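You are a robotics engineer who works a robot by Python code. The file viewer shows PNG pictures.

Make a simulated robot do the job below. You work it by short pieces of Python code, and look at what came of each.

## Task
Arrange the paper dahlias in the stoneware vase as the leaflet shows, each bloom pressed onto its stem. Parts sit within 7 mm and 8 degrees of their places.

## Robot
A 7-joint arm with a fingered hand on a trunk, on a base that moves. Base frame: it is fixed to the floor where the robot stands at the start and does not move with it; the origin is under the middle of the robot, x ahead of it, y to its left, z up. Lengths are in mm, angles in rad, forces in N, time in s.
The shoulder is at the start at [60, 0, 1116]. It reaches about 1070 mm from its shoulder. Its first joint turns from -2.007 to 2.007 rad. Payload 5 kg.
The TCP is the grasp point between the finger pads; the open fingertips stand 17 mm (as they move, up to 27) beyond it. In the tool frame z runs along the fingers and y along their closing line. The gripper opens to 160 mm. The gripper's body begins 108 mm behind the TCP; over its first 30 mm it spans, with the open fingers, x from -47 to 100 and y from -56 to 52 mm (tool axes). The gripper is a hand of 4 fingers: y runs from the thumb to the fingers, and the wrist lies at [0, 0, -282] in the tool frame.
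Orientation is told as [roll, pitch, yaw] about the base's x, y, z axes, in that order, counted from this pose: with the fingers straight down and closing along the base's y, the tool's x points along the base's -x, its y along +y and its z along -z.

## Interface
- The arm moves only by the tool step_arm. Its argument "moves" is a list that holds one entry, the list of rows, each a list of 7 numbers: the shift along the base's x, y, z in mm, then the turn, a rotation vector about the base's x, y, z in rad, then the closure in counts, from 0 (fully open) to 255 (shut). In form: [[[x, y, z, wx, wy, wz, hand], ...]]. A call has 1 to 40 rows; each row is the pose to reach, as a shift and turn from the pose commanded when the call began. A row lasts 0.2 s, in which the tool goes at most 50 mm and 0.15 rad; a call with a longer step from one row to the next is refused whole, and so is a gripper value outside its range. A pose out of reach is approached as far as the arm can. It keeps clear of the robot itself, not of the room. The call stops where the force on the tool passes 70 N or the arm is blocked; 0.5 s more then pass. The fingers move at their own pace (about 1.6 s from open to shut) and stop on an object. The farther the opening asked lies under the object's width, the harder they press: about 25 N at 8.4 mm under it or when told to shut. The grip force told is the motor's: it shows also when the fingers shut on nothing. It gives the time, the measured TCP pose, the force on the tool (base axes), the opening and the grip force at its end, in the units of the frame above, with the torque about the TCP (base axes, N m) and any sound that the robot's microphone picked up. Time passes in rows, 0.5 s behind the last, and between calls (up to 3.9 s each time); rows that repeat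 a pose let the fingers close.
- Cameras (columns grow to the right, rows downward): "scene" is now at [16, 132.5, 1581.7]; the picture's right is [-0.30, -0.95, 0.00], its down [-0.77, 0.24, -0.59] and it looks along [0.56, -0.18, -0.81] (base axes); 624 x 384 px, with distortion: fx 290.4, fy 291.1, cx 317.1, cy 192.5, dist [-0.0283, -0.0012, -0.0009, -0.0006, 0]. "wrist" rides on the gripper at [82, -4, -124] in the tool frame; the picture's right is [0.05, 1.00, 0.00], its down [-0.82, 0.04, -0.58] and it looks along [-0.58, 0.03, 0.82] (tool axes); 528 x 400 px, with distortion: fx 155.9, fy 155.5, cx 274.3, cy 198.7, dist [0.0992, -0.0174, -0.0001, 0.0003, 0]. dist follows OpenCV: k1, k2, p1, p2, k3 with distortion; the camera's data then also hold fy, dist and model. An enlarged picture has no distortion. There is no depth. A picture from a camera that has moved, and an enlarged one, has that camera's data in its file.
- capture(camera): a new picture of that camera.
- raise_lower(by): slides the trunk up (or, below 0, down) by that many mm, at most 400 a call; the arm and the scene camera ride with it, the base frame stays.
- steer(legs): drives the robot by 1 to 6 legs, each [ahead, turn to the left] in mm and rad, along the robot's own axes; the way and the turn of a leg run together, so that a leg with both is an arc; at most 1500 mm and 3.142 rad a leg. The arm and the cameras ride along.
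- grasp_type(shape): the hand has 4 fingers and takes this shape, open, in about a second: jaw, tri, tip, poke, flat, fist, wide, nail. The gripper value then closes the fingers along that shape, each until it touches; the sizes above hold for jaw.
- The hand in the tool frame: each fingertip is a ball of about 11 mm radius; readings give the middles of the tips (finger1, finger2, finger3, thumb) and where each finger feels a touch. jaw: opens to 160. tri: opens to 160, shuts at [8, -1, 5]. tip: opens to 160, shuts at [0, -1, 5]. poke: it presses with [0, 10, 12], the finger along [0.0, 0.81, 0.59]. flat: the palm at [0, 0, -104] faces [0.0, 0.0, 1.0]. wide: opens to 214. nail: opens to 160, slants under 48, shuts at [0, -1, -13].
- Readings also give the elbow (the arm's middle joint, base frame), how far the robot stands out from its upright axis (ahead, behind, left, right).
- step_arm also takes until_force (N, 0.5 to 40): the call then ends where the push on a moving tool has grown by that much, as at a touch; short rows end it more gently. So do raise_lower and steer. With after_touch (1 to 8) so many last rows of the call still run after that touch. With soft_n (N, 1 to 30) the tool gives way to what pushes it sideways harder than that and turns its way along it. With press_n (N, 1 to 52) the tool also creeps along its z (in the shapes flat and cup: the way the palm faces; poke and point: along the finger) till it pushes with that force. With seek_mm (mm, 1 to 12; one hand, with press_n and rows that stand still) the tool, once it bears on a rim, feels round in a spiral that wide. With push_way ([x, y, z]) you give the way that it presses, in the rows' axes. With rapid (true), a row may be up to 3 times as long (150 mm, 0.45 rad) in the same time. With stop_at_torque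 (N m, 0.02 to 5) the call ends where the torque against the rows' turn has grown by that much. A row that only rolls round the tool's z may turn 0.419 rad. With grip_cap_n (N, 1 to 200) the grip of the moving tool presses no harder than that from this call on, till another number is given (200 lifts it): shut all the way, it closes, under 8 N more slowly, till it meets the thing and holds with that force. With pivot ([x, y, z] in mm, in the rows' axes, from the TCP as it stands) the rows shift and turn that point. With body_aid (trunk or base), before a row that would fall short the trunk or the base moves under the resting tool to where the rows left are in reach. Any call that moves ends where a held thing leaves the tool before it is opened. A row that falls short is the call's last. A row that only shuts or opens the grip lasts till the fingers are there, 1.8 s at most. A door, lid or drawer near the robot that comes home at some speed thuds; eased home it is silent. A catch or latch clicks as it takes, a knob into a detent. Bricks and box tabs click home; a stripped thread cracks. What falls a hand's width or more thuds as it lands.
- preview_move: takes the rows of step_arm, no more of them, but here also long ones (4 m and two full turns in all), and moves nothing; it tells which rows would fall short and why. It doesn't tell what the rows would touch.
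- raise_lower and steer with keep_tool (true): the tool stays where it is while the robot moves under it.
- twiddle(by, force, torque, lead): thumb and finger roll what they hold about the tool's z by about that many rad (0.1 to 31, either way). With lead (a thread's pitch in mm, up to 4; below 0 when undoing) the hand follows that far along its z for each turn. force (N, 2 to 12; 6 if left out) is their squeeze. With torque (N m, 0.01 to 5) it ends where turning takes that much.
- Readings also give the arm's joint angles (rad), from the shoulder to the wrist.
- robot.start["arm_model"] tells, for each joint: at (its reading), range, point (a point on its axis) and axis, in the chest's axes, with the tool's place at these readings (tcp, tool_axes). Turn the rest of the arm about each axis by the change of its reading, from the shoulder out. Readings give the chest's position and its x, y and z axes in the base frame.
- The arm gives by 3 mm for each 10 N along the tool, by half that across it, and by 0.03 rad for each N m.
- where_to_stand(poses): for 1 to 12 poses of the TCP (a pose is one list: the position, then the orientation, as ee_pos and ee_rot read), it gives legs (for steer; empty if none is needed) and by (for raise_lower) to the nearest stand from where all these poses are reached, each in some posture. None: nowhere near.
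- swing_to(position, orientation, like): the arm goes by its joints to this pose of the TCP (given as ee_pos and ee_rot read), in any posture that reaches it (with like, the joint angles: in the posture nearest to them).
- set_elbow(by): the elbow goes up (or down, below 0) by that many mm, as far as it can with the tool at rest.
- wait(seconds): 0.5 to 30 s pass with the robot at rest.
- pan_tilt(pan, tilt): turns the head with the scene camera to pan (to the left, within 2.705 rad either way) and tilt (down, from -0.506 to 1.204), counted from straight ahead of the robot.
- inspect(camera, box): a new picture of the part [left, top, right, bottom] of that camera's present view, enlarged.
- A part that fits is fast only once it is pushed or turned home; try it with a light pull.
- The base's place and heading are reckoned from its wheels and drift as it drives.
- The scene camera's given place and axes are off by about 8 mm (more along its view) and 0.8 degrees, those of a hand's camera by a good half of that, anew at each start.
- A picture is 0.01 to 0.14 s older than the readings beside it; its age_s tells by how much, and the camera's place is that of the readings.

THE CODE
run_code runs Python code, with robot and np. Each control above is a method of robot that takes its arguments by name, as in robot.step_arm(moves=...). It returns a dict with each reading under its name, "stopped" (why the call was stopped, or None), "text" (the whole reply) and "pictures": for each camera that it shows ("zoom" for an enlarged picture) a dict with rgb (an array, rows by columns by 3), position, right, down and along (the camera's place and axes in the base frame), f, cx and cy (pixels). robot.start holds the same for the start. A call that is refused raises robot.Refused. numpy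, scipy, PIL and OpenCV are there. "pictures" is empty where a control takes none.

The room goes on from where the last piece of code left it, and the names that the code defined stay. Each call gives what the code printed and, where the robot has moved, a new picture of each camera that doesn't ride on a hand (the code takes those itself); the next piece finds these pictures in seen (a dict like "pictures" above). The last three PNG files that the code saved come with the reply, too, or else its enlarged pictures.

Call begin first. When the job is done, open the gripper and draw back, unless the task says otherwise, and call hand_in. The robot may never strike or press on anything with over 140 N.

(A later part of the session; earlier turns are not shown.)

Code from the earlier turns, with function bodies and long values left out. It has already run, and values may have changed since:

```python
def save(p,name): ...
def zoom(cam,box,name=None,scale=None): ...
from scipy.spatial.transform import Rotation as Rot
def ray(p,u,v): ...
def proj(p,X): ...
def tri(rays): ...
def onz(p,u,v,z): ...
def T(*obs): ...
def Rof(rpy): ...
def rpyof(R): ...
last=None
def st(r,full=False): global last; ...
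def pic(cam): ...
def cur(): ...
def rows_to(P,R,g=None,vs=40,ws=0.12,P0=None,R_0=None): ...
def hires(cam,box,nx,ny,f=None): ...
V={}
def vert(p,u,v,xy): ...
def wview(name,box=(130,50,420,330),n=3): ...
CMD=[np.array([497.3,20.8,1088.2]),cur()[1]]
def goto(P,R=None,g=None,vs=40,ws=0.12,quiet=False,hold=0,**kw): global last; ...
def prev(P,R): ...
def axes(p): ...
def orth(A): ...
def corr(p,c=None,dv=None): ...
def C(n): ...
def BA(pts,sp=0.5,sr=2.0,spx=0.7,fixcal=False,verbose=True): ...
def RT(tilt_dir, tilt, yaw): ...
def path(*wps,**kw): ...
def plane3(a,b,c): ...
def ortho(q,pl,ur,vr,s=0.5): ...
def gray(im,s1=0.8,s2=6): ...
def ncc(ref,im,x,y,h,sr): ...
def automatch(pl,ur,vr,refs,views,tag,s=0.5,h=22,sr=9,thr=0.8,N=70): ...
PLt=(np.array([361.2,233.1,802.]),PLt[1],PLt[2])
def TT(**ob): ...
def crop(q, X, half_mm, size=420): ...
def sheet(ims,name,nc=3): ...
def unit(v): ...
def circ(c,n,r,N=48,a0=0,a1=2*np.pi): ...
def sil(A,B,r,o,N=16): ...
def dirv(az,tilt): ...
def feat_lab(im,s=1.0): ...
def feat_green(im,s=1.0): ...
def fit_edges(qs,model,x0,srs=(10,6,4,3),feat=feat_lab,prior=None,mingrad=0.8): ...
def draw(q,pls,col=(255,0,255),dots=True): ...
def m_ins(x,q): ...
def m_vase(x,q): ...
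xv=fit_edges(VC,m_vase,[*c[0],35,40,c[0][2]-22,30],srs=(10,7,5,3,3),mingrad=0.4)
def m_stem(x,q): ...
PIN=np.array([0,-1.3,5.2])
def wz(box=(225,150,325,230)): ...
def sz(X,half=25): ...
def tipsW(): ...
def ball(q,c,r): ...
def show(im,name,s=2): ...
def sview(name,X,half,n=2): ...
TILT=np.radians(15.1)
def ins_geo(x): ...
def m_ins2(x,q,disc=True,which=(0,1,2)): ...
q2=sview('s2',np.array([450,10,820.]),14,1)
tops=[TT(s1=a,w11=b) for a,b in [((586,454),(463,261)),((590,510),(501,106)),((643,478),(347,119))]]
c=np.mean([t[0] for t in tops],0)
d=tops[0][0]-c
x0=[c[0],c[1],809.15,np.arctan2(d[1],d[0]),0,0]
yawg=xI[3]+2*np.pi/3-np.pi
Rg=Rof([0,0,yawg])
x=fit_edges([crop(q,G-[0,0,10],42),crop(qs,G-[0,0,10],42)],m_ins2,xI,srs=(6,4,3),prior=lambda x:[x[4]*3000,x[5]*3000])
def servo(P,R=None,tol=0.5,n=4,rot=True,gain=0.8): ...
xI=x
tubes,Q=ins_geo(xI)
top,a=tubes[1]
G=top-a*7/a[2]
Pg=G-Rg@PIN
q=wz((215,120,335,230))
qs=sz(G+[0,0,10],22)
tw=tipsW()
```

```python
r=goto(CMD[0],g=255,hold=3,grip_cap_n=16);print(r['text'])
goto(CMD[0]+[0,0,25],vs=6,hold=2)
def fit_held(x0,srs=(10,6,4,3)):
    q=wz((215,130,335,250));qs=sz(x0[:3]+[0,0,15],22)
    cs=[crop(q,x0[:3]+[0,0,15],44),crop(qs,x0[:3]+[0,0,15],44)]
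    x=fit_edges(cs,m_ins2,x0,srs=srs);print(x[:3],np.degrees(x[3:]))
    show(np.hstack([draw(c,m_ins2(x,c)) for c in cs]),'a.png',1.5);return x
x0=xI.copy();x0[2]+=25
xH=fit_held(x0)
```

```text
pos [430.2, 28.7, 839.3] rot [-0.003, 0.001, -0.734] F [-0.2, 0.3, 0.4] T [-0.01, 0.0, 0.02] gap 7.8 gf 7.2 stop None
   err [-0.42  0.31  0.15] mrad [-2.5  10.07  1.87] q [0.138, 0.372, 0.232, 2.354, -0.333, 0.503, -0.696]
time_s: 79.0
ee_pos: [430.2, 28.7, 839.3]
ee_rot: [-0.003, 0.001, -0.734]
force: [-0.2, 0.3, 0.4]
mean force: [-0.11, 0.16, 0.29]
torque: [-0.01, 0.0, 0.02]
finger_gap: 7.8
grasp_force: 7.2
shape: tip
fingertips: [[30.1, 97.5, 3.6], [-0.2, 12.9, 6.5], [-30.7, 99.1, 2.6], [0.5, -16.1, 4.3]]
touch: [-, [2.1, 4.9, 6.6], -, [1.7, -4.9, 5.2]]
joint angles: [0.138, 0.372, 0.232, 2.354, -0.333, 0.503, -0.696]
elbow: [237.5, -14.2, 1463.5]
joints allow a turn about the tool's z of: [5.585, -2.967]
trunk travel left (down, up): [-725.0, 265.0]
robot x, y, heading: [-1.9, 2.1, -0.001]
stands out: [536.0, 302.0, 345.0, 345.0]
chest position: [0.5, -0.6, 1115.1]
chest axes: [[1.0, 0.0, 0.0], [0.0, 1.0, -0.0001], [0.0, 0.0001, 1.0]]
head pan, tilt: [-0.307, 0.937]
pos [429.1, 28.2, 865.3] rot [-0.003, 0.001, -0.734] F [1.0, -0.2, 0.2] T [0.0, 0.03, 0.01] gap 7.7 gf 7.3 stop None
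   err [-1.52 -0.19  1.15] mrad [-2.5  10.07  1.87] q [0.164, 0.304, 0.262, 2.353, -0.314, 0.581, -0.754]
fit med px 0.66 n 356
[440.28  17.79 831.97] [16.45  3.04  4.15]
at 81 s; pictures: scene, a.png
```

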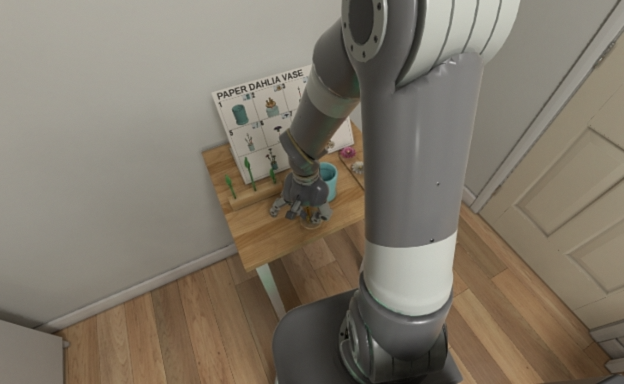

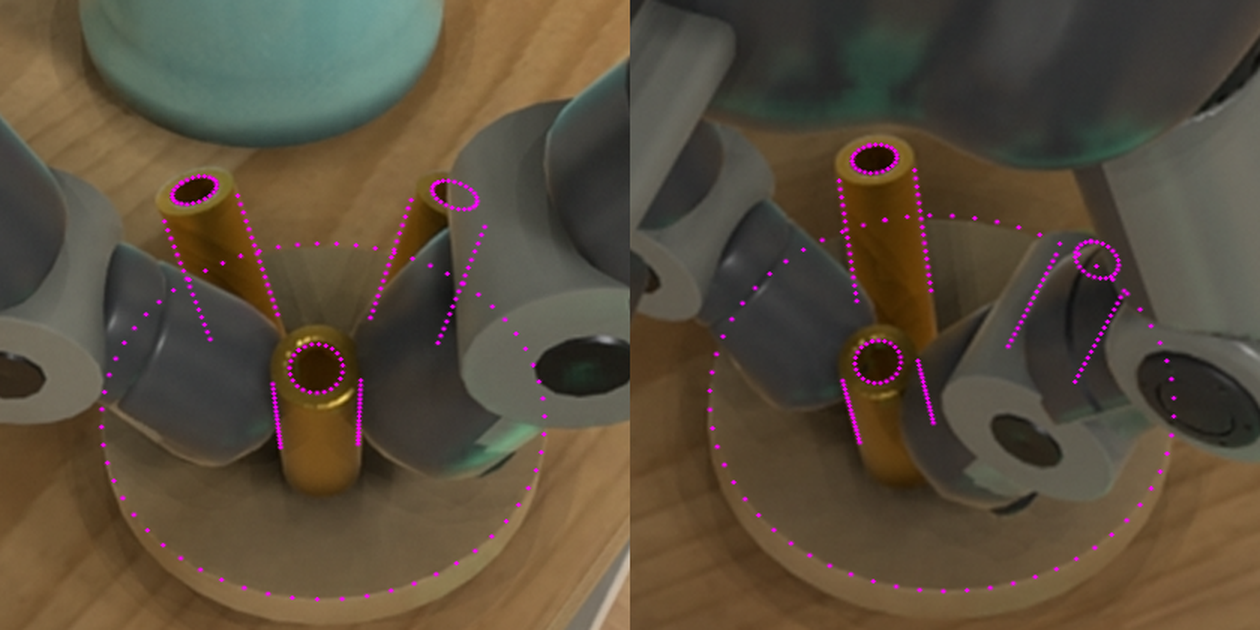

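```python
r=goto(CMD[0],g=255,hold=3,grip_cap_n=200);print(r['fingertips'],r.get('touch'))
def carry(x,Pa,Ra,Pb,Rb):
    Q=ins_geo(x)[1];D=Rb@Ra.T;c=Pb+D@(x[:3]-Pa);Q2=D@Q
    n=Q2[:,2];w=np.cross([0,0,1],n);w=w/max(1e-9,np.linalg.norm(w))*np.arccos(min(1,n[2]));Y=Rot.from_rotvec(w).as_matrix().T@Q2
    return np.array([*c,np.arctan2(Y[1,0],Y[0,0]),w[0],w[1]])
xH=fit_held(xH);Pa,Ra=cur()
goto(CMD[0]+[0,0,105],vs=12,hold=2)
x0=carry(xH,Pa,Ra,*cur());print(x0[:3],np.degrees(x0[3:]))
xH=fit_held(x0);Pa,Ra=cur()
```

```text
pos [429.3, 28.3, 865.0] rot [0.0, -0.006, -0.736] F [0.6, 0.5, -0.8] T [-0.02, 0.01, 0.03] gap 6.6 gf 11.3 stop None
   err [-1.32 -0.09  0.85] mrad [-4.96  2.87 -0.14] q [0.159, 0.302, 0.258, 2.358, -0.318, 0.569, -0.742]
[[30.6, 95.5, 4.4], [-0.2, 12.9, 6.5], [-30.1, 95.1, 3.8], [-0.4, -15.2, 4.1]] [None, [2.4, 6.0, 6.5], None, [2.4, -4.2, 4.7]]
fit med px 1.02 n 348
[438.63  18.82 833.19] [16.3   2.4   5.42]
** CMD reset; stopped in row 6: the held thing left the tool; the commanded pose is now the measured one
pos [428.8, 28.1, 920.3] rot [0.0, -0.006, -0.736] F [0.0, -0.1, 0.0] T [-0.01, -0.03, -0.01] gap 0.1 gf 15.6 stop stopped in row 6: the held thing left the tool; the commanded pose is now the measured one
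   err [ -1.82  -0.29 -48.85] mrad [-4.96  2.87 -0.14] q [0.197, 0.162, 0.291, 2.339, -0.281, 0.749, -0.871]
[438.13  18.62 888.49] [16.3   2.4   5.42]
fit med px 1.03 n 204
[438.54  18.65 888.75] [18.02  2.82  6.29]
at 83 s; pictures: scene, a.png
```

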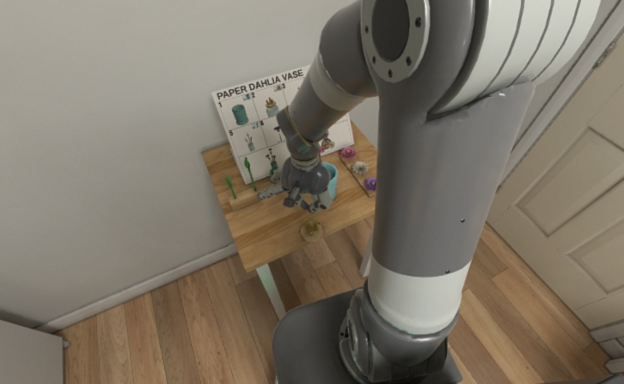

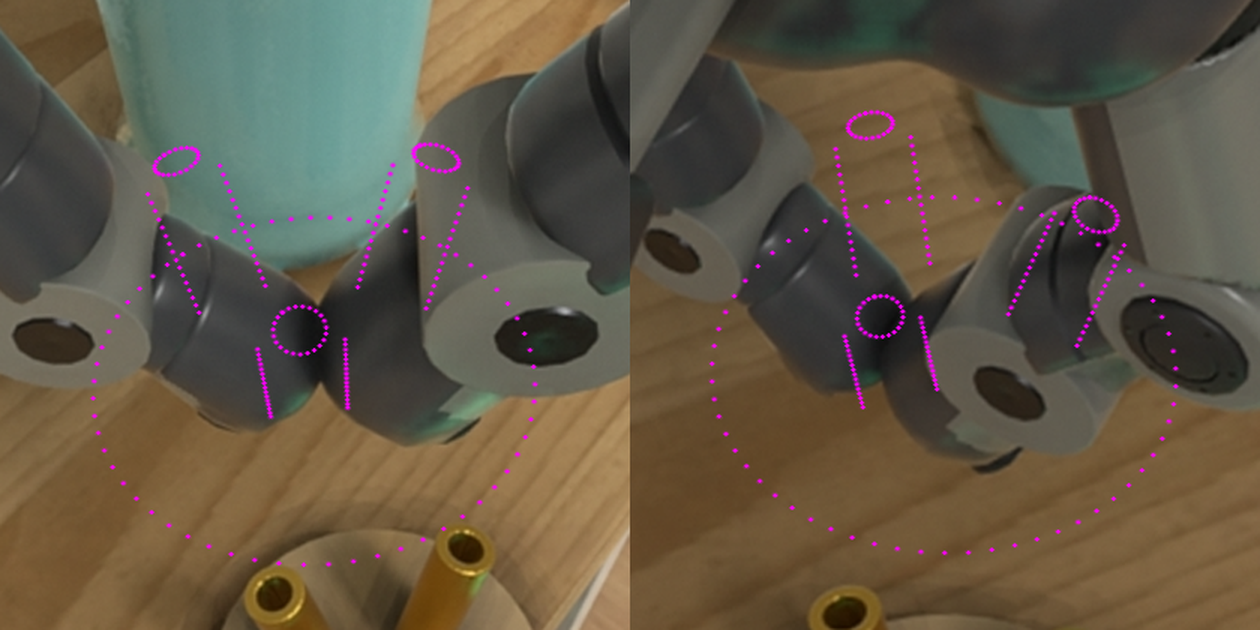

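```python
print(last['text'])
goto(CMD[0],g=150,hold=1,quiet=True)
st(robot.wait(seconds=1))
q=sview('s3',np.array([420,20,820.]),20,1);show(q,'a.png',1.5)
q2=wview('w12',box=(210,60,340,200),n=1);show(q2,'b.png',1.5)
```

```text
time_s: 83.1
ee_pos: [428.8, 28.1, 920.3]
ee_rot: [0.0, -0.006, -0.736]
force: [0.0, -0.1, 0.0]
torque: [-0.01, -0.03, -0.01]
finger_gap: 0.1
grasp_force: 15.6
shape: tip
fingertips: [[29.7, 124.4, -14.4], [0.1, 9.8, 7.0], [-30.4, 123.7, -14.7], [0.2, -12.2, 4.9]]
joint angles: [0.197, 0.162, 0.291, 2.339, -0.281, 0.749, -0.871]
elbow: [162.2, -11.3, 1491.0]
joints allow a turn about the tool's z of: [4.014, -2.793]
trunk travel left (down, up): [-725.0, 265.0]
robot x, y, heading: [-1.8, 2.1, -0.001]
stands out: [552.0, 302.0, 345.0, 345.0]
chest position: [0.7, -0.7, 1115.1]
chest axes: [[1.0, 0.0, -0.0003], [0.0, 1.0, 0.0], [0.0003, 0.0, 1.0]]
head pan, tilt: [-0.307, 0.935]
stopped in row 6: the held thing left the tool; the commanded pose is now the measured one
pos [428.4, 28.2, 920.6] rot [0.0, -0.006, -0.736] F [-0.2, -0.8, 0.4] T [0.02, 0.01, -0.01] gap 65.6 gf 0.1 stop None
at 86 s; pictures: scene, a.png, b.png
```

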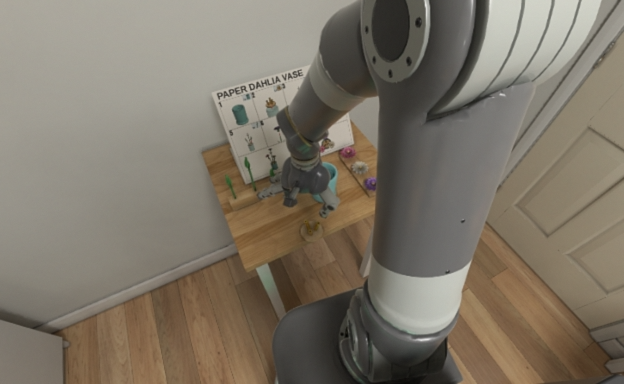

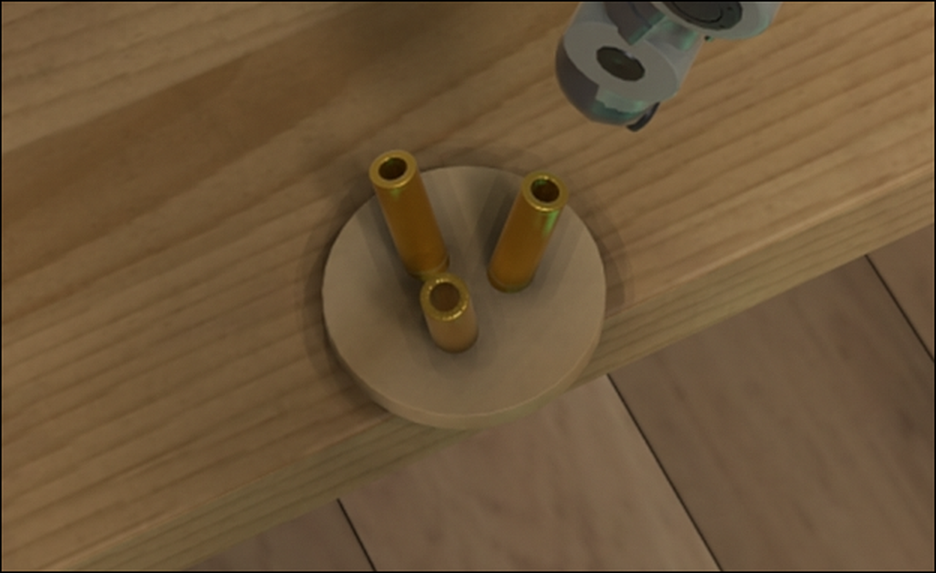

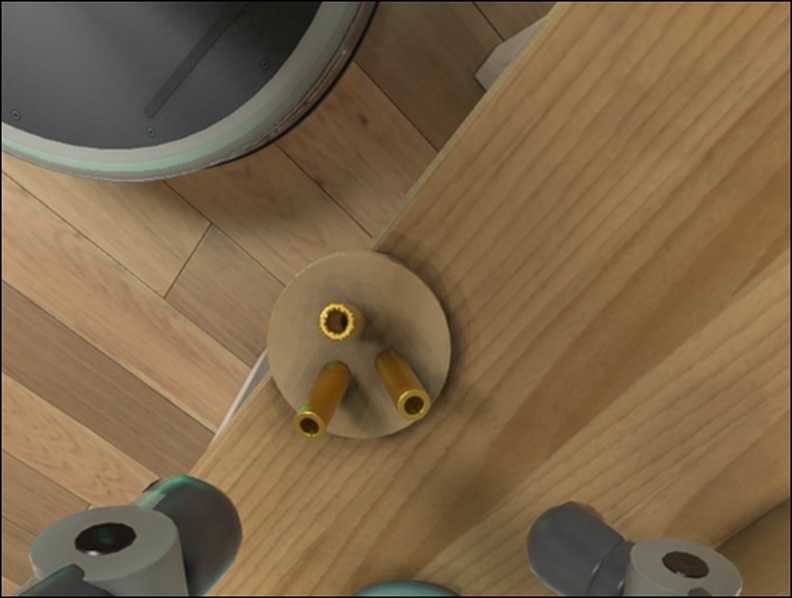

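```python
tops=[TT(s3=np.array(a)/1.5,w12=np.array(b)/1.5) for a,b in [((392,168),(413,404)),((444,296),(337,321)),((544,190),(310,425))]];print(tops)
c=np.mean([t[0] for t in tops],0);d=tops[0][0]-c
flat=lambda x:[x[4]*3000,x[5]*3000]
qs=[crop(C(n),c-[0,0,15],45) for n in('s3','w12')]
xI=fit_edges(qs,m_ins2,[c[0],c[1],809.15,np.arctan2(d[1],d[0]),0,0],prior=flat);print(xI[:3],np.degrees(xI[3:]))
print('edge dist',(xI[:3]-PLt[0])@PLt[2])
tubes,Q=ins_geo(xI);top,a=tubes[0];G=top-a*7/a[2];yawg=xI[3]
Rg=Rof([0,0,yawg]);Pg=G-Rg@PIN;print(G,Pg,np.degrees(yawg))
for L in (40,60,80): print('thumb point',Pg+Rg@[0,-L,0], np.linalg.norm((Pg+Rg@[0,-L,0]-xv[:3])[:2])-40.5)
print(prev(Pg+[0,0,30],Rg))
```

```text
[(array([429.27,  36.13, 844.96]), array([0.2, 0.2])), (array([395.52,  33.92, 842.74]), array([0.3, 0.3])), (array([414.55,   4.83, 842.82]), array([0.1, 0.1]))]
fit med px 0.72 n 448
[413.02  25.09 811.06] [33.19 -0.   -0.  ]
edge dist 16.366283662962203
[428.41  35.15 836.68] [427.69  36.24 841.88] 33.190685920885144
thumb point [449.59   2.76 841.88] 66.62159199737386
thumb point [460.54 -13.98 841.88] 48.867513475932256
thumb point [471.49 -30.71 841.88] 32.287838666153874
every row is in reach
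fingertips at the last pose, as now bent (base frame): [[334.0, 124.0, 887.0], [404.0, 72.0, 866.0], [385.0, 155.0, 884.0], [452.0, -1.0, 867.0]]
at 86 s; pictures: scene
```

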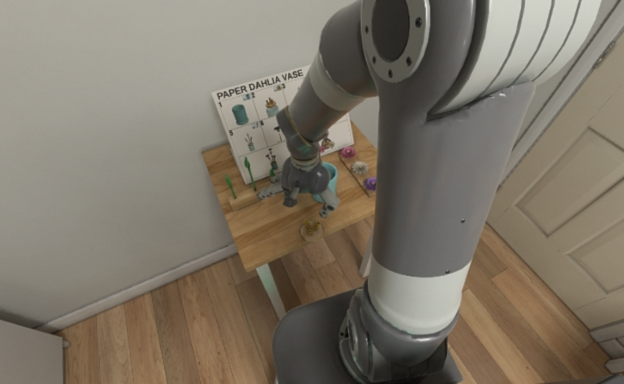

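```python
goto([Pg[0],Pg[1],920],Rg,g=215,quiet=True)
goto(Pg+[0,0,30],Rg,hold=2,vs=20)
def refit_ins(xI,prior=flat,name='a.png',srs=(10,6,4,3)):
    c=xI[:3]+[0,0,15]
    P,R=cur();w=pic('wrist');u,v=proj(w,c)[0];d=np.linalg.norm(c-w['position']);h=int(156*48/d)
    q=wz((int(u-h*1.32),int(v-h),int(u+h*1.32),int(v+h)));qs=sz(c,20)
    cs=[crop(q,c,44),crop(qs,c,44)]
    x=fit_edges(cs,m_ins2,xI,srs=srs,prior=prior);print(x[:3],np.degrees(x[3:]))
    if name: show(np.hstack([draw(c,m_ins2(x,c)) for c in cs]),name,1.5)
    return x
xI=refit_ins(xI,prior=lambda x:[x[4]*3000,x[5]*3000,(x[2]-809.3)*10])
```

```text
pos [426.0, 37.5, 870.8] rot [0.004, -0.006, 0.579] F [0.5, -0.4, -0.4] T [0.01, -0.04, 0.0] gap 24.9 gf 0.1 stop None
   err [-1.69  1.26 -1.08] mrad [ 6.63 -2.83 -0.27] q [0.295, 0.298, 0.421, 2.36, -0.387, 0.602, -1.993]
fit med px 0.64 n 422
[414.38  25.07 810.16] [32.98  0.    0.  ]
at 89 s; pictures: scene, a.png
```

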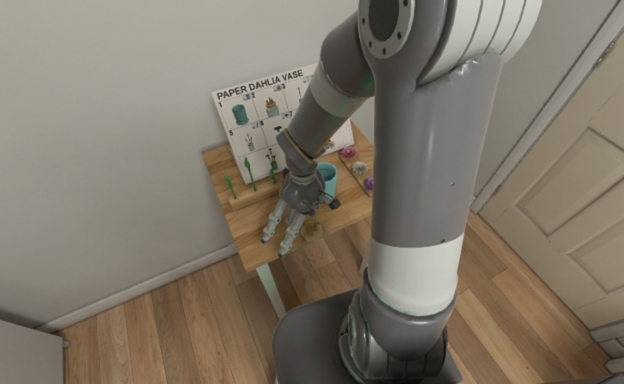

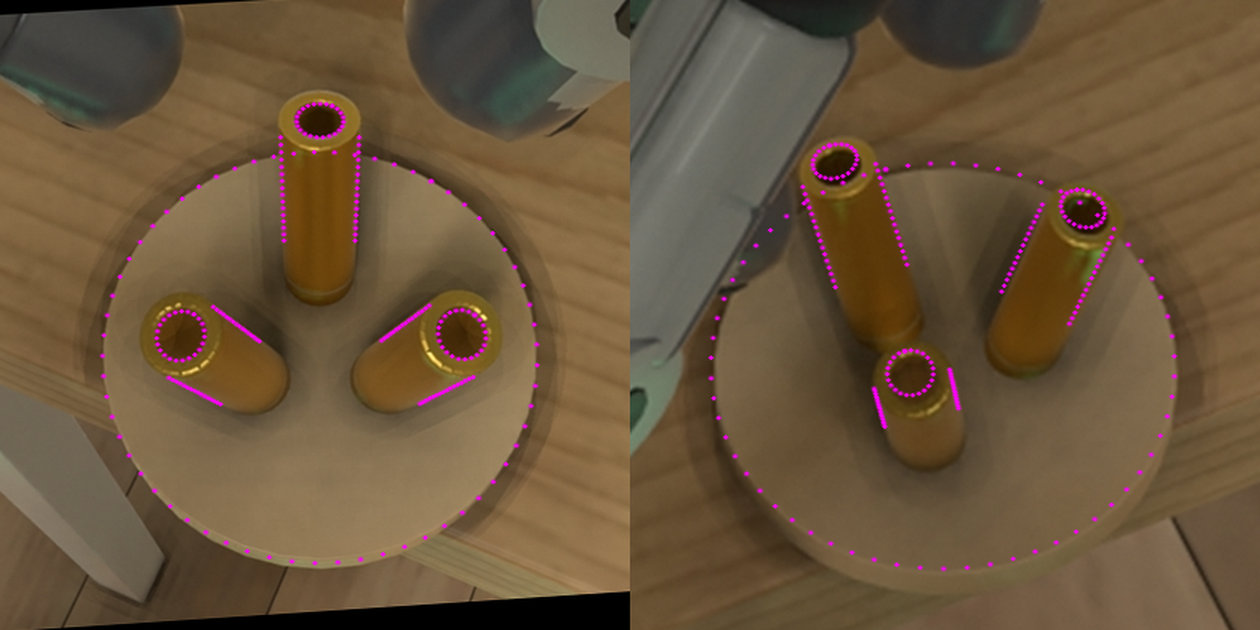

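```python
def tube_in_tool(x,i,zt=5.4):
    P,R=cur();top,a=ins_geo(x)[0][i];t=R.T@(top-P);b=R.T@a;s=(zt-t[2])/b[2];return t+s*b,s,b
def wfit(xI,prior=flat,srs=(8,5,3),name='a.png'):
    c=xI[:3]+[0,0,15];w=pic('wrist');u,v=proj(w,c)[0];d=np.linalg.norm(c-w['position']);h=int(156*46/d)
    q=crop(wz((int(u-h*1.32),int(v-h),int(u+h*1.32),int(v+h))),c,44,500)
    x=fit_edges([q],m_ins2,xI,srs=srs,prior=prior);print(x[:3],np.degrees(x[3:]))
    if name: show(draw(q,m_ins2(x,q)),name,1.5)
    return x
xI=wfit(xI)
top,a=ins_geo(xI)[0][0];G=top-a*11/a[2];Rg=Rof([0,0,xI[3]]);Pg=G-Rg@PIN
goto(Pg+[0,0,4],Rg,vs=6,hold=1,quiet=True)
goto(Pg,Rg,vs=2,hold=2)
xI=wfit(xI);print(tube_in_tool(xI,0))
```

```text
fit med px 0.58 n 226
[414.62  25.25 809.87] [32.82 -0.    0.  ]
pos [428.3, 35.5, 836.0] rot [0.004, -0.006, 0.579] F [-0.5, 0.3, -0.6] T [0.02, 0.01, 0.01] gap 24.9 gf 0.1 stop None
   err [-0.16 -0.22 -0.69] mrad [ 6.62 -2.85  6.12] q [0.244, 0.387, 0.365, 2.363, -0.442, 0.499, -1.895]
fit med px 0.81 n 220
[413.78  24.26 807.98] [32.73 -0.    0.  ]
(array([ 0.76, -1.62,  5.4 ]), np.float64(-10.365129314757802), array([-0.27,  0.  , -0.96]))
at 92 s; pictures: scene, a.png
```

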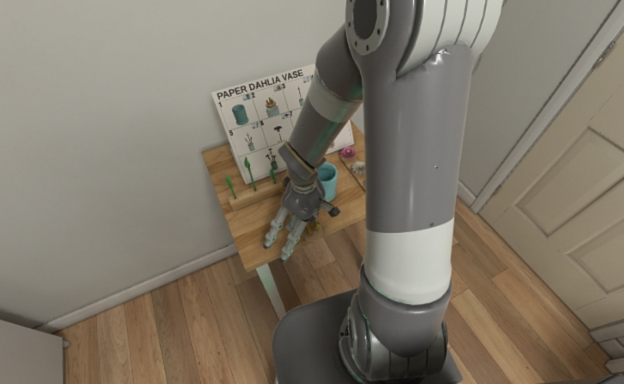

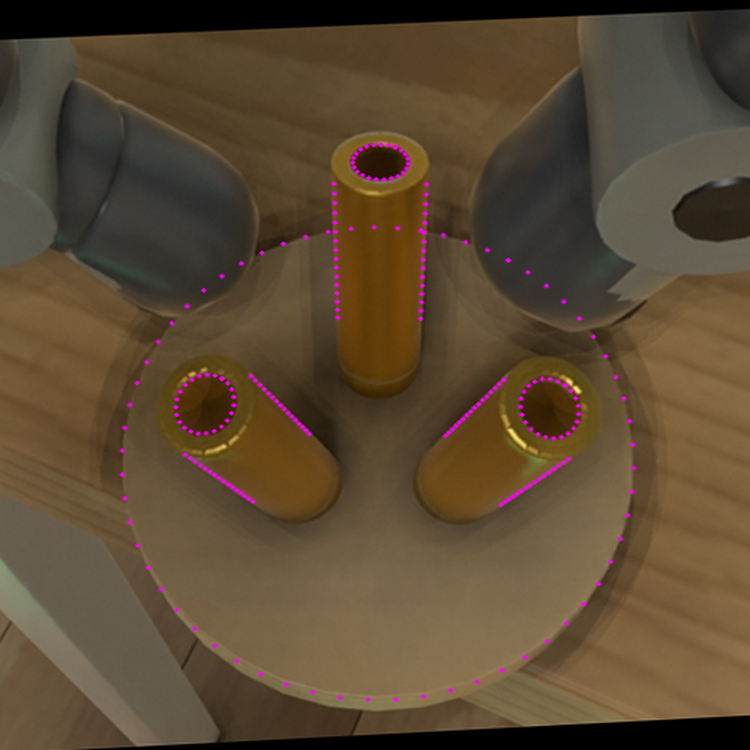

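```python
def grip(g,cap=None,hold=2):
    kw={} if cap is None else dict(grip_cap_n=cap)
    r=goto(CMD[0],g=g,hold=hold,quiet=True,**kw);tch(r);return r
def tch(r): print('t',r['time_s'],'gap',r['finger_gap'],'gf',r['grasp_force'],'F',r.get('mean force',r['force']),'tips',r['fingertips'][1],r['fingertips'][3],'touch',r.get('touch'))
grip(255,9,hold=4)
for i in range(3):
    last=robot.wait(seconds=0.5);tch(last)
xI=wfit(xI,prior=None);print(tube_in_tool(xI,0))
```

```text
t 93.9 gap 7.9 gf 9.2 F [-0.03, -0.02, 0.01] tips [-0.4, 12.7, 6.2] [-0.5, -16.3, 4.2] touch [None, [-0.2, 4.9, 5.1], None, [0.1, -6.9, 4.1]]
t 94.4 gap 7.9 gf 9.1 F [-0.01, 0.04, 0.07] tips [-0.4, 12.7, 6.2] [-0.5, -16.3, 4.2] touch [None, [-0.3, 5.2, 5.8], None, [-0.3, -5.8, 4.1]]
t 94.9 gap 7.9 gf 8.7 F [-0.27, 0.15, -0.28] tips [-0.4, 12.7, 6.2] [-0.5, -16.3, 4.2] touch [None, [0.0, 5.3, 5.7], None, [-0.1, -6.2, 4.5]]
t 95.4 gap 7.9 gf 9.3 F [0.04, 0.01, -0.21] tips [-0.4, 12.7, 6.2] [-0.5, -16.3, 4.2] touch [None, [0.3, 5.9, 6.4], None, [-0.3, -6.4, 3.8]]
fit med px 0.90 n 205
[413.19  24.87 808.56] [35.38 -0.26 -0.12]
(array([1.29, 0.08, 5.4 ]), np.float64(-11.262033838308758), array([-0.27,  0.02, -0.96]))
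at 95 s; pictures: scene, a.png
```

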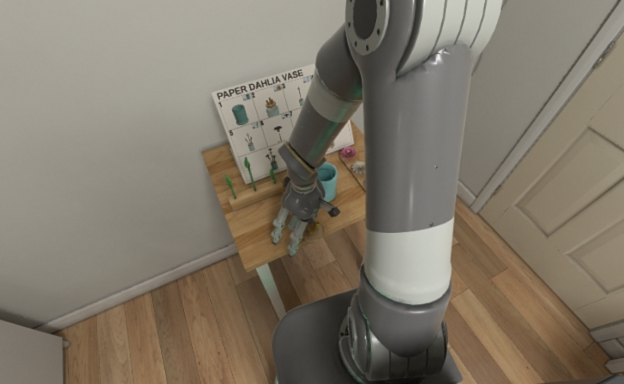

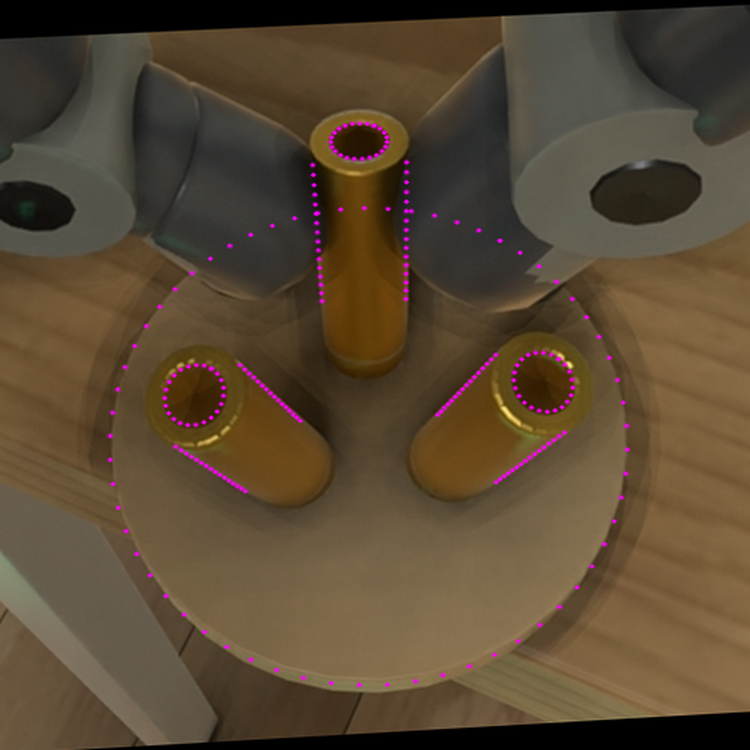

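```python
Pa,Ra=cur()
r=goto(CMD[0]+[0,0,5],vs=3,quiet=True);tch(r)
r=goto(CMD[0]+[35,45,1],vs=8,quiet=True,hold=1);tch(r)
xH=carry(xI,Pa,Ra,*cur())
xH=wfit(xH,prior=None);print(tube_in_tool(xH,0))
for i in range(2):
    last=robot.wait(seconds=2);tch(last)
    xH=wfit(xH,prior=None);print(tube_in_tool(xH,0))
Pa,Ra=cur()
```

```text
t 96.3 gap 7.8 gf 9.5 F [-0.3, 0.8, -0.9] tips [-0.4, 12.7, 6.2] [-0.5, -16.3, 4.2] touch [None, [0.3, 5.0, 5.9], None, [0.2, -6.7, 4.3]]
t 98.5 gap 7.8 gf 9.4 F [0.9, 0.5, -0.7] tips [-0.4, 12.7, 6.2] [-0.5, -16.3, 4.2] touch [None, [0.0, 5.1, 6.3], None, [-0.5, -6.2, 3.4]]
fit med px 0.81 n 211
[449.91  71.13 813.75] [36.7   1.56 -4.92]
(array([-0.22,  0.04,  5.4 ]), np.float64(-10.52893358780028), array([-0.18,  0.04, -0.98]))
t 100.5 gap 7.8 gf 9.4 F [0.09, -0.12, -0.72] tips [-0.4, 12.7, 6.2] [-0.5, -16.3, 4.2] touch [None, [-0.4, 5.0, 6.3], None, [-0.2, -5.8, 4.2]]
fit med px 0.77 n 208
[450.07  71.09 813.83] [37.18  1.92 -4.96]
(array([-0.26,  0.03,  5.4 ]), np.float64(-10.682323565540782), array([-0.17,  0.04, -0.98]))
t 102.5 gap 7.8 gf 8.9 F [0.06, -0.12, -0.64] tips [-0.4, 12.7, 6.2] [-0.5, -16.3, 4.2] touch [None, [0.6, 5.1, 5.1], None, [-0.2, -5.8, 4.0]]
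fit med px 0.78 n 209
[449.98  71.11 813.79] [36.74  1.62 -4.94]
(array([-0.29,  0.06,  5.4 ]), np.float64(-10.586596956553583), array([-0.18,  0.04, -0.98]))
at 102 s; pictures: scene, a.png
```

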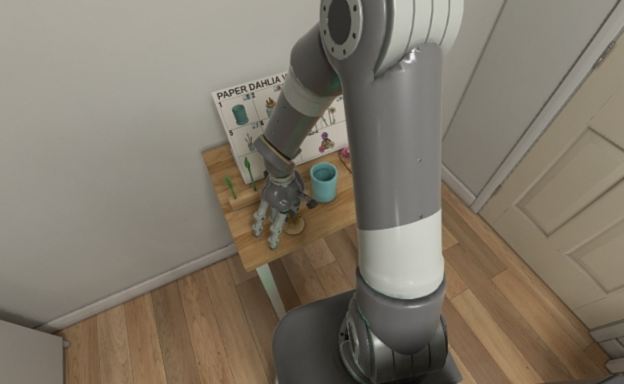

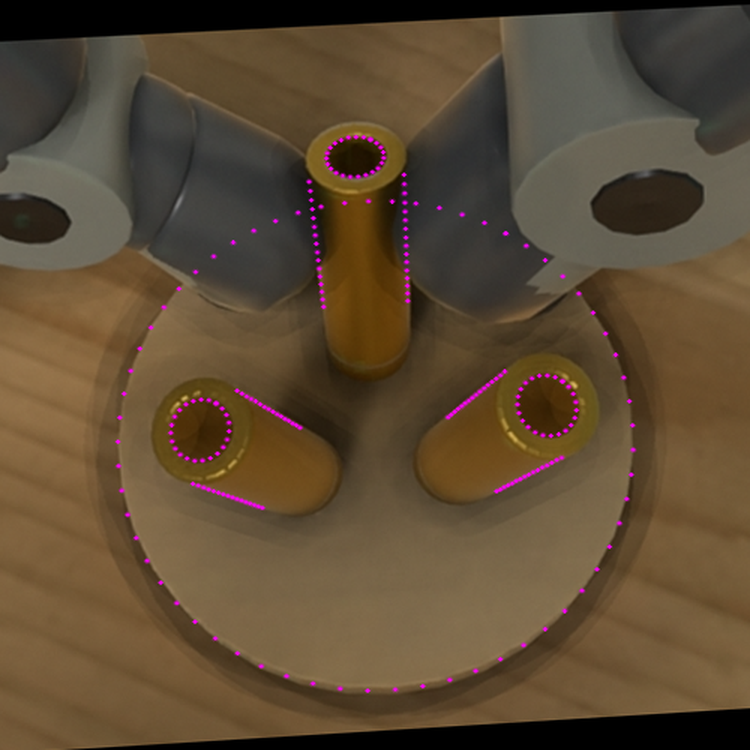

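```python
r=goto(CMD[0]+[0,0,10],vs=3,quiet=True,hold=1);tch(r)
xH=carry(xH,Pa,Ra,*cur())
for i in range(2):
    xH=wfit(xH,prior=None);print(tube_in_tool(xH,0))
    last=robot.wait(seconds=3);tch(last)
xH=wfit(xH,prior=None);print(tube_in_tool(xH,0))
Pa,Ra=cur()
```

```text
t 103.5 gap 7.8 gf 8.9 F [-0.6, -0.8, 0.2] tips [-0.4, 12.7, 6.2] [-0.5, -16.3, 4.2] touch [None, [0.2, 4.3, 6.4], None, [-0.7, -5.0, 4.0]]
fit med px 0.76 n 210
[450.65  70.5  824.14] [36.63  1.55 -4.87]
(array([ 1.23, -0.58,  5.4 ]), np.float64(-11.74145892266461), array([-0.18,  0.04, -0.98]))
t 106.5 gap 7.8 gf 9.5 F [-0.08, -0.01, -0.64] tips [-0.4, 12.7, 6.2] [-0.5, -16.3, 4.2] touch [None, [0.8, 5.2, 6.4], None, [0.1, -5.7, 3.3]]
fit med px 0.77 n 208
[450.74  70.68 823.84] [36.67  1.62 -4.88]
(array([ 1.16, -0.64,  5.4 ]), np.float64(-11.648103987855512), array([-0.18,  0.04, -0.98]))
t 109.5 gap 6.3 gf 8.8 F [-0.09, -0.03, -0.56] tips [0.0, 12.7, 7.5] [-0.5, -16.3, 4.2] touch [None, [0.3, 5.4, 6.8], None, [-1.0, -6.1, 4.9]]
fit med px 0.79 n 214
[451.53  70.   823.46] [38.18  0.73 -6.27]
(array([ 1.12, -0.58,  5.4 ]), np.float64(-11.368787924892374), array([-0.17,  0.07, -0.98]))
at 110 s; pictures: scene, a.png
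```

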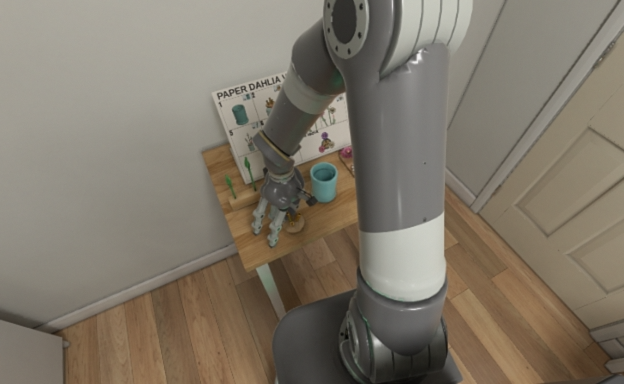

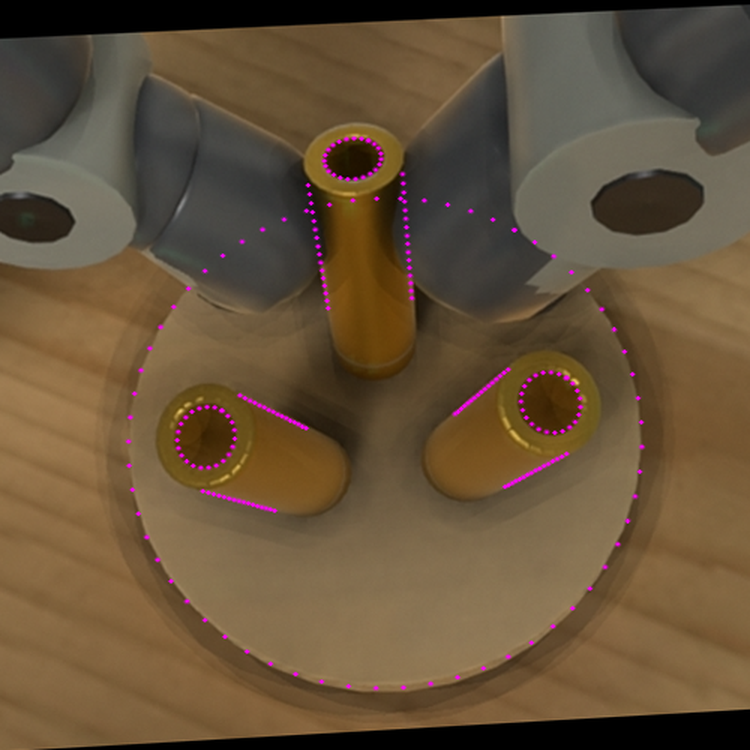

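```python
r=goto(CMD[0]-[0,0,15],vs=3,hold=1);tch(r)
grip(215)
T_=[]
for n,p in V.items():
    if p['cam']!='wrist':continue
    P=np.array(p['ee'][0]);R=Rof(p['ee'][1]);A=orth(axes(p));T_.append((R.T@(p['position']-P),R.T@A));
Am=orth(np.mean([t[1] for t in T_],0));pm=np.mean([t[0] for t in T_],0)
for t in T_:print(t[0],Rot.from_matrix(t[1]@Am.T).as_rotvec()*1e3)
print(pm,Am.T.round(4).tolist())
def campose():
    p=robot.inspect(camera='wrist',box=[250,180,290,210])['pictures']['zoom'];A=orth(axes(p));R=A@Am.T;return p['position']-R@pm,R
for d in ([0,0,0],[0,0,1],[0,0,1],[0,0,1],[0,0,10],[0,0,10],[1,0,0],[1,0,0],[-1,0,0],[-1,0,0]):
    goto(CMD[0]+d,quiet=True,hold=1);P,R=cur();Pc,Rc=campose()
    print('ee-cmd',P-CMD[0],'cam-cmd',Pc-CMD[0],'rot ee',Rot.from_matrix(R@CMD[1].T).as_rotvec()*1e3,'cam',Rot.from_matrix(Rc@CMD[1].T).as_rotvec()*1e3)
```

```text
pos [463.8, 80.4, 837.0] rot [0.003, -0.001, 0.579] F [-0.3, -0.5, 0.8] T [0.02, 0.03, 0.0] gap 6.4 gf 8.9 stop None
   err [ 0.34 -0.32 -0.69] mrad [3.06 0.8  6.11] q [0.136, 0.454, 0.367, 2.239, -0.473, 0.574, -1.812]
t 110.8 gap 6.4 gf 8.9 F [-0.3, -0.5, 0.8] tips [0.0, 12.7, 7.5] [-0.5, -16.3, 4.2] touch [None, [1.7, 6.1, 6.0], None, [-1.5, -5.7, 4.1]]
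t 112.4 gap 24.9 gf 0.0 F [-0.13, 0.03, 0.03] tips [0.0, 23.1, 6.5] [0.1, -24.9, 4.2] touch None
[  81.51   -4.01 -126.1 ] [0.24 0.38 3.11]
[  80.99   -4.09 -126.08] [-1.58 -0.84 -0.05]
[  82.95   -4.5  -125.96] [1.69 0.96 2.37]
[  80.13   -5.06 -124.88] [-0.93 -0.53 -0.4 ]
[  79.86   -3.46 -127.39] [-2.22  1.79  0.27]
[  80.99   -4.03 -125.71] [-0.78  2.53 -0.33]
[  81.53   -3.5  -125.49] [ 0.77 -3.32 -0.05]
[  81.16   -3.62 -125.86] [1.44 1.43 1.08]
[  81.54   -5.33 -125.49] [-1.84 -3.    0.12]
[  82.15   -4.44 -126.09] [ 2.48  1.53 -0.43]
[  80.65   -3.22 -126.16] [ 1.13  0.1  -0.64]
[  80.65   -3.22 -126.16] [ 1.13  0.1  -0.64]
[  82.19   -5.57 -125.12] [-0.43 -1.14 -1.57]
[  80.87   -5.52 -124.49] [-1.11  0.01 -2.84]
[  81.23   -4.26 -125.78] [[0.0515, 0.9987, 0.0001], [-0.8152, 0.0421, -0.5776], [-0.5768, 0.0297, 0.8163]]
ee-cmd [-0.06 -0.22 -0.59] cam-cmd [ 0.51 -0.83 -0.55] rot ee [ 3.31 -1.43  6.11] cam [ 5.85 -0.62  5.41]
ee-cmd [-0.06 -0.22 -1.59] cam-cmd [ 0.51 -0.82 -1.55] rot ee [ 3.31 -1.43  6.11] cam [ 5.87 -0.65  5.41]
ee-cmd [-1.66 -0.12  1.21] cam-cmd [-1.97  0.46 -1.25] rot ee [ 3.31 -1.43  6.11] cam [5.03 0.29 6.76]
ee-cmd [-1.66  0.98 -0.99] cam-cmd [-2.06  0.82 -1.88] rot ee [ 3.31 -1.43  6.11] cam [ 6.48 -1.24  6.39]
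ee-cmd [-0.56  2.38 -0.19] cam-cmd [-0.87  1.9  -1.77] rot ee [ 3.31 -1.43  6.11] cam [4.34 0.17 7.16]
ee-cmd [-0.26  1.08 -1.79] cam-cmd [ 0.18  1.96 -2.96] rot ee [ 3.31 -1.43  6.11] cam [4.67 0.25 5.95]
ee-cmd [-1.16  1.98 -1.19] cam-cmd [-0.58  0.9  -1.64] rot ee [ 4.15 -0.88  6.12] cam [6.15 1.01 5.19]
ee-cmd [-2.16  1.98 -1.29] cam-cmd [-1.57  0.88 -1.74] rot ee [ 3.31 -1.43  6.11] cam [6.14 1.   4.94]
ee-cmd [-1.46 -0.02  0.61] cam-cmd [-1.01 -0.4   0.07] rot ee [ 3.31 -1.43  6.11] cam [4.41 1.09 5.49]
ee-cmd [ 0.54  0.58 -0.89] cam-cmd [ 1.64 -0.27 -0.88] rot ee [ 3.31 -1.43  6.11] cam [ 4.75 -2.4   5.26]
at 118 s; pictures: scene, 308_zoom.png, 310_zoom.png, 312_zoom.png
```

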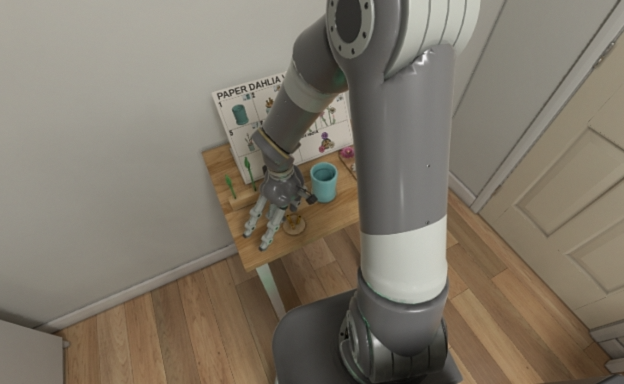

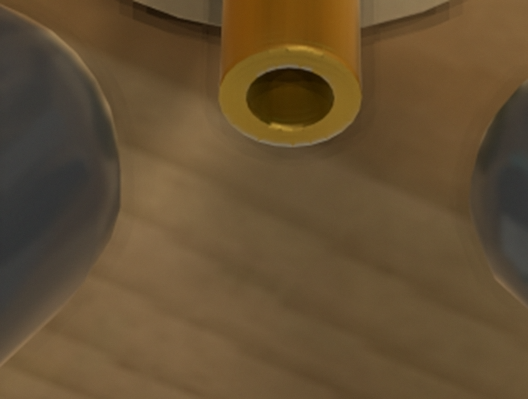

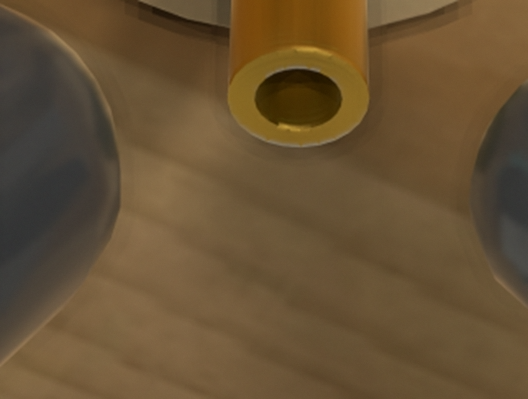

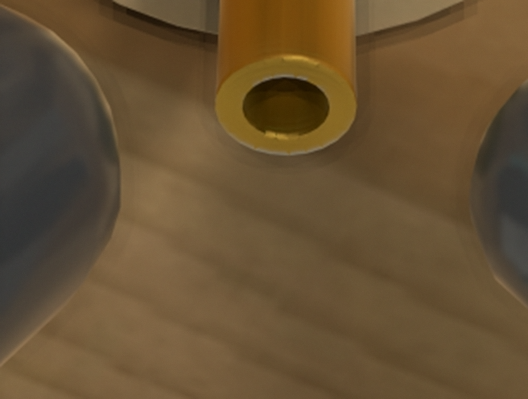

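```python
def fixw(p):
    A=orth(axes(p));Rc=A@Am.T;Pc=np.array(p['position'])-Rc@pm;Pe,Re=cur()
    R=Rot.from_rotvec(0.3*Rot.from_matrix(Re@Rc.T).as_rotvec()).as_matrix()@Rc;P=0.6*Pc+0.4*Pe
    q=dict(p);A=R@Am;q.update(position=P+R@pm,right=A[:,0],down=A[:,1],along=A[:,2],cam='wrist');q=corr(q);q['P']=P;q['R']=R;return q
POSE=[None,None]
def wz(box):
    box=[int(round(b)) for b in box];box=[max(0,box[0]),max(0,box[1]),min(528,box[2]),min(400,box[3])]
    q=fixw(robot.inspect(camera='wrist',box=box)['pictures']['zoom']);POSE[:]=q['P'],q['R'];return q
def wlook(c,half,size=500):
    w=pic('wrist');u,v=proj(w,c)[0];d=np.linalg.norm(c-w['position']);cs=(c-w['position'])@w['along']/d;h=156*half*1.08/d/cs**1.5
    q=wz((u-h*1.32,v-h,u+h*1.32,v+h));o=crop(q,np.array(c,float),half,size);o['P'],o['R']=q['P'],q['R'];return o
def tube_in_tool(x,i,zt=5.4):
    P,R=POSE;top,a=ins_geo(x)[0][i];t=R.T@(top-P);b=R.T@a;s=(zt-t[2])/b[2];return t+s*b,s,b
def wfit(xI,prior=flat,srs=(8,5,3),name='a.png'):
    q=wlook(xI[:3]+[0,0,15],44)
    x=fit_edges([q],m_ins2,xI,srs=srs,prior=prior);print(x[:3],np.degrees(x[3:]))
    if name: show(draw(q,m_ins2(x,q)),name,1.5)
    return x
xI=wfit(np.array([450,70.5,809,np.radians(37),0,0]),srs=(14,8,5,3))
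top,a=ins_geo(xI)[0][0];G=top-a*8/a[2];Rg=Rof([0,0,xI[3]]);PIN=np.array([0.,-0.8,5.2]);Pg=G-Rg@PIN
goto(Pg,Rg,vs=5,hold=2)
xI=wfit(xI);print(tube_in_tool(xI,0))
```

```text
fit med px 0.61 n 230
[451.73  69.3  808.93] [38.03 -0.    0.  ]
pos [464.3, 80.0, 838.5] rot [0.006, -0.001, 0.665] F [0.2, -0.6, -0.1] T [-0.01, -0.01, -0.02] gap 25.4 gf 0.1 stop None
   err [-1.2  -1.08 -0.25] mrad [5.34 2.91 1.19] q [0.157, 0.461, 0.387, 2.234, -0.494, 0.585, -1.885]
fit med px 0.97 n 138
[452.74  69.53 806.44] [38.04 -0.   -0.  ]
(array([-3.26, -1.77,  5.4 ]), np.float64(-7.013087792246339), array([-0.26,  0.01, -0.97]))
at 119 s; pictures: scene, a.png
```

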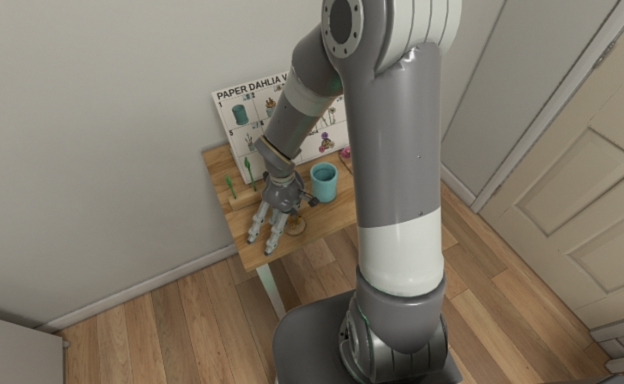

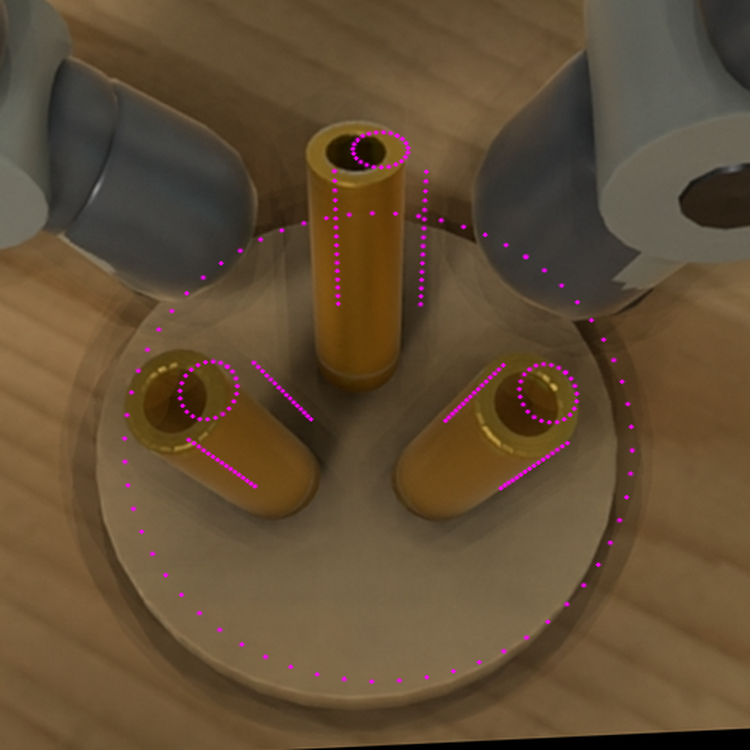

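```python
x0=np.array([451.73,69.3,808.93,np.radians(38),0,0])
xI=wfit(x0,srs=(24,16,10,6,3));print(tube_in_tool(xI,0));print(POSE[0],cur()[0],campose()[0],CMD[0])
```

```text
fit med px 0.68 n 227
[448.73  69.87 809.94] [37.99  0.   -0.  ]
(array([0.62, 0.94, 5.4 ]), np.float64(-10.617638238141016), array([-0.26,  0.01, -0.97]))
[463.62  80.26 837.7 ] [464.3  80.  838.5] [463.17  80.44 837.17] [465.5   81.08 838.75]
at 119 s; pictures: a.png
```

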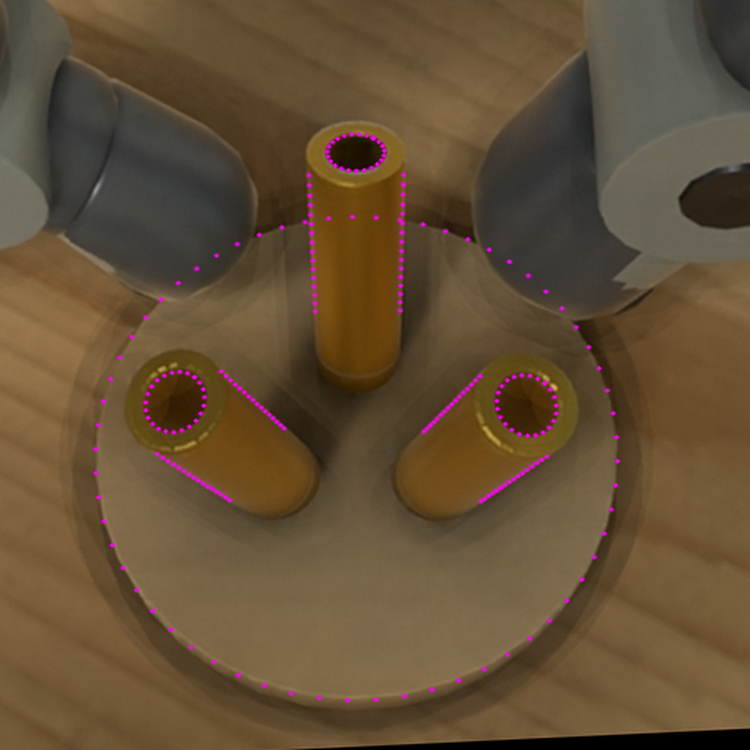

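```python
def nudge(dt,**kw):
    return goto(CMD[0]+CMD[1]@np.array(dt,float),quiet=True,hold=1,**kw)
for i in range(4):
    t,s,b=tube_in_tool(xI,0);p=t+(-8-s)*b;d=p-np.array([0.3,-0.5,5.4])
    print('d',d)
    if abs(d[0])<0.6 and abs(d[1])<1.2 and abs(d[2])<1.2:break
    nudge(d);xI=wfit(xI,srs=(22,14,8,5,3))
grip(255,9,hold=4)
for i in range(2):
    last=robot.wait(seconds=0.5);tch(last)
xI=wfit(xI,prior=None,srs=(16,10,5,3));print(tube_in_tool(xI,0))
```

```text
d [-0.36  1.46 -2.53]
fit med px 0.65 n 227
[449.52  69.37 809.29] [37.83 -0.   -0.  ]
d [ 0.32 -0.26  0.82]
t 121.8 gap 9.2 gf 9.4 F [0.21, -0.18, 0.05] tips [0.1, 14.4, 5.5] [0.0, -14.8, 4.3] touch [None, [0.1, 5.9, 5.5], None, [0.3, -4.0, 4.3]]
t 122.3 gap 9.2 gf 9.1 F [0.07, 0.42, 0.36] tips [0.1, 14.4, 5.5] [0.0, -14.8, 4.3] touch [None, [0.0, 5.3, 4.9], None, [1.1, -4.1, 4.3]]
t 122.8 gap 9.2 gf 8.8 F [-0.1, -0.06, 0.26] tips [0.1, 14.4, 5.5] [0.0, -14.8, 4.3] touch [None, [0.5, 6.5, 4.6], None, [0.5, -4.2, 5.0]]
fit med px 0.73 n 214
[449.46  70.23 809.59] [40.11  0.17 -0.93]
(array([0.45, 0.98, 5.4 ]), np.float64(-8.163919368719151), array([-0.25,  0.02, -0.97]))
at 123 s; pictures: scene, a.png
```

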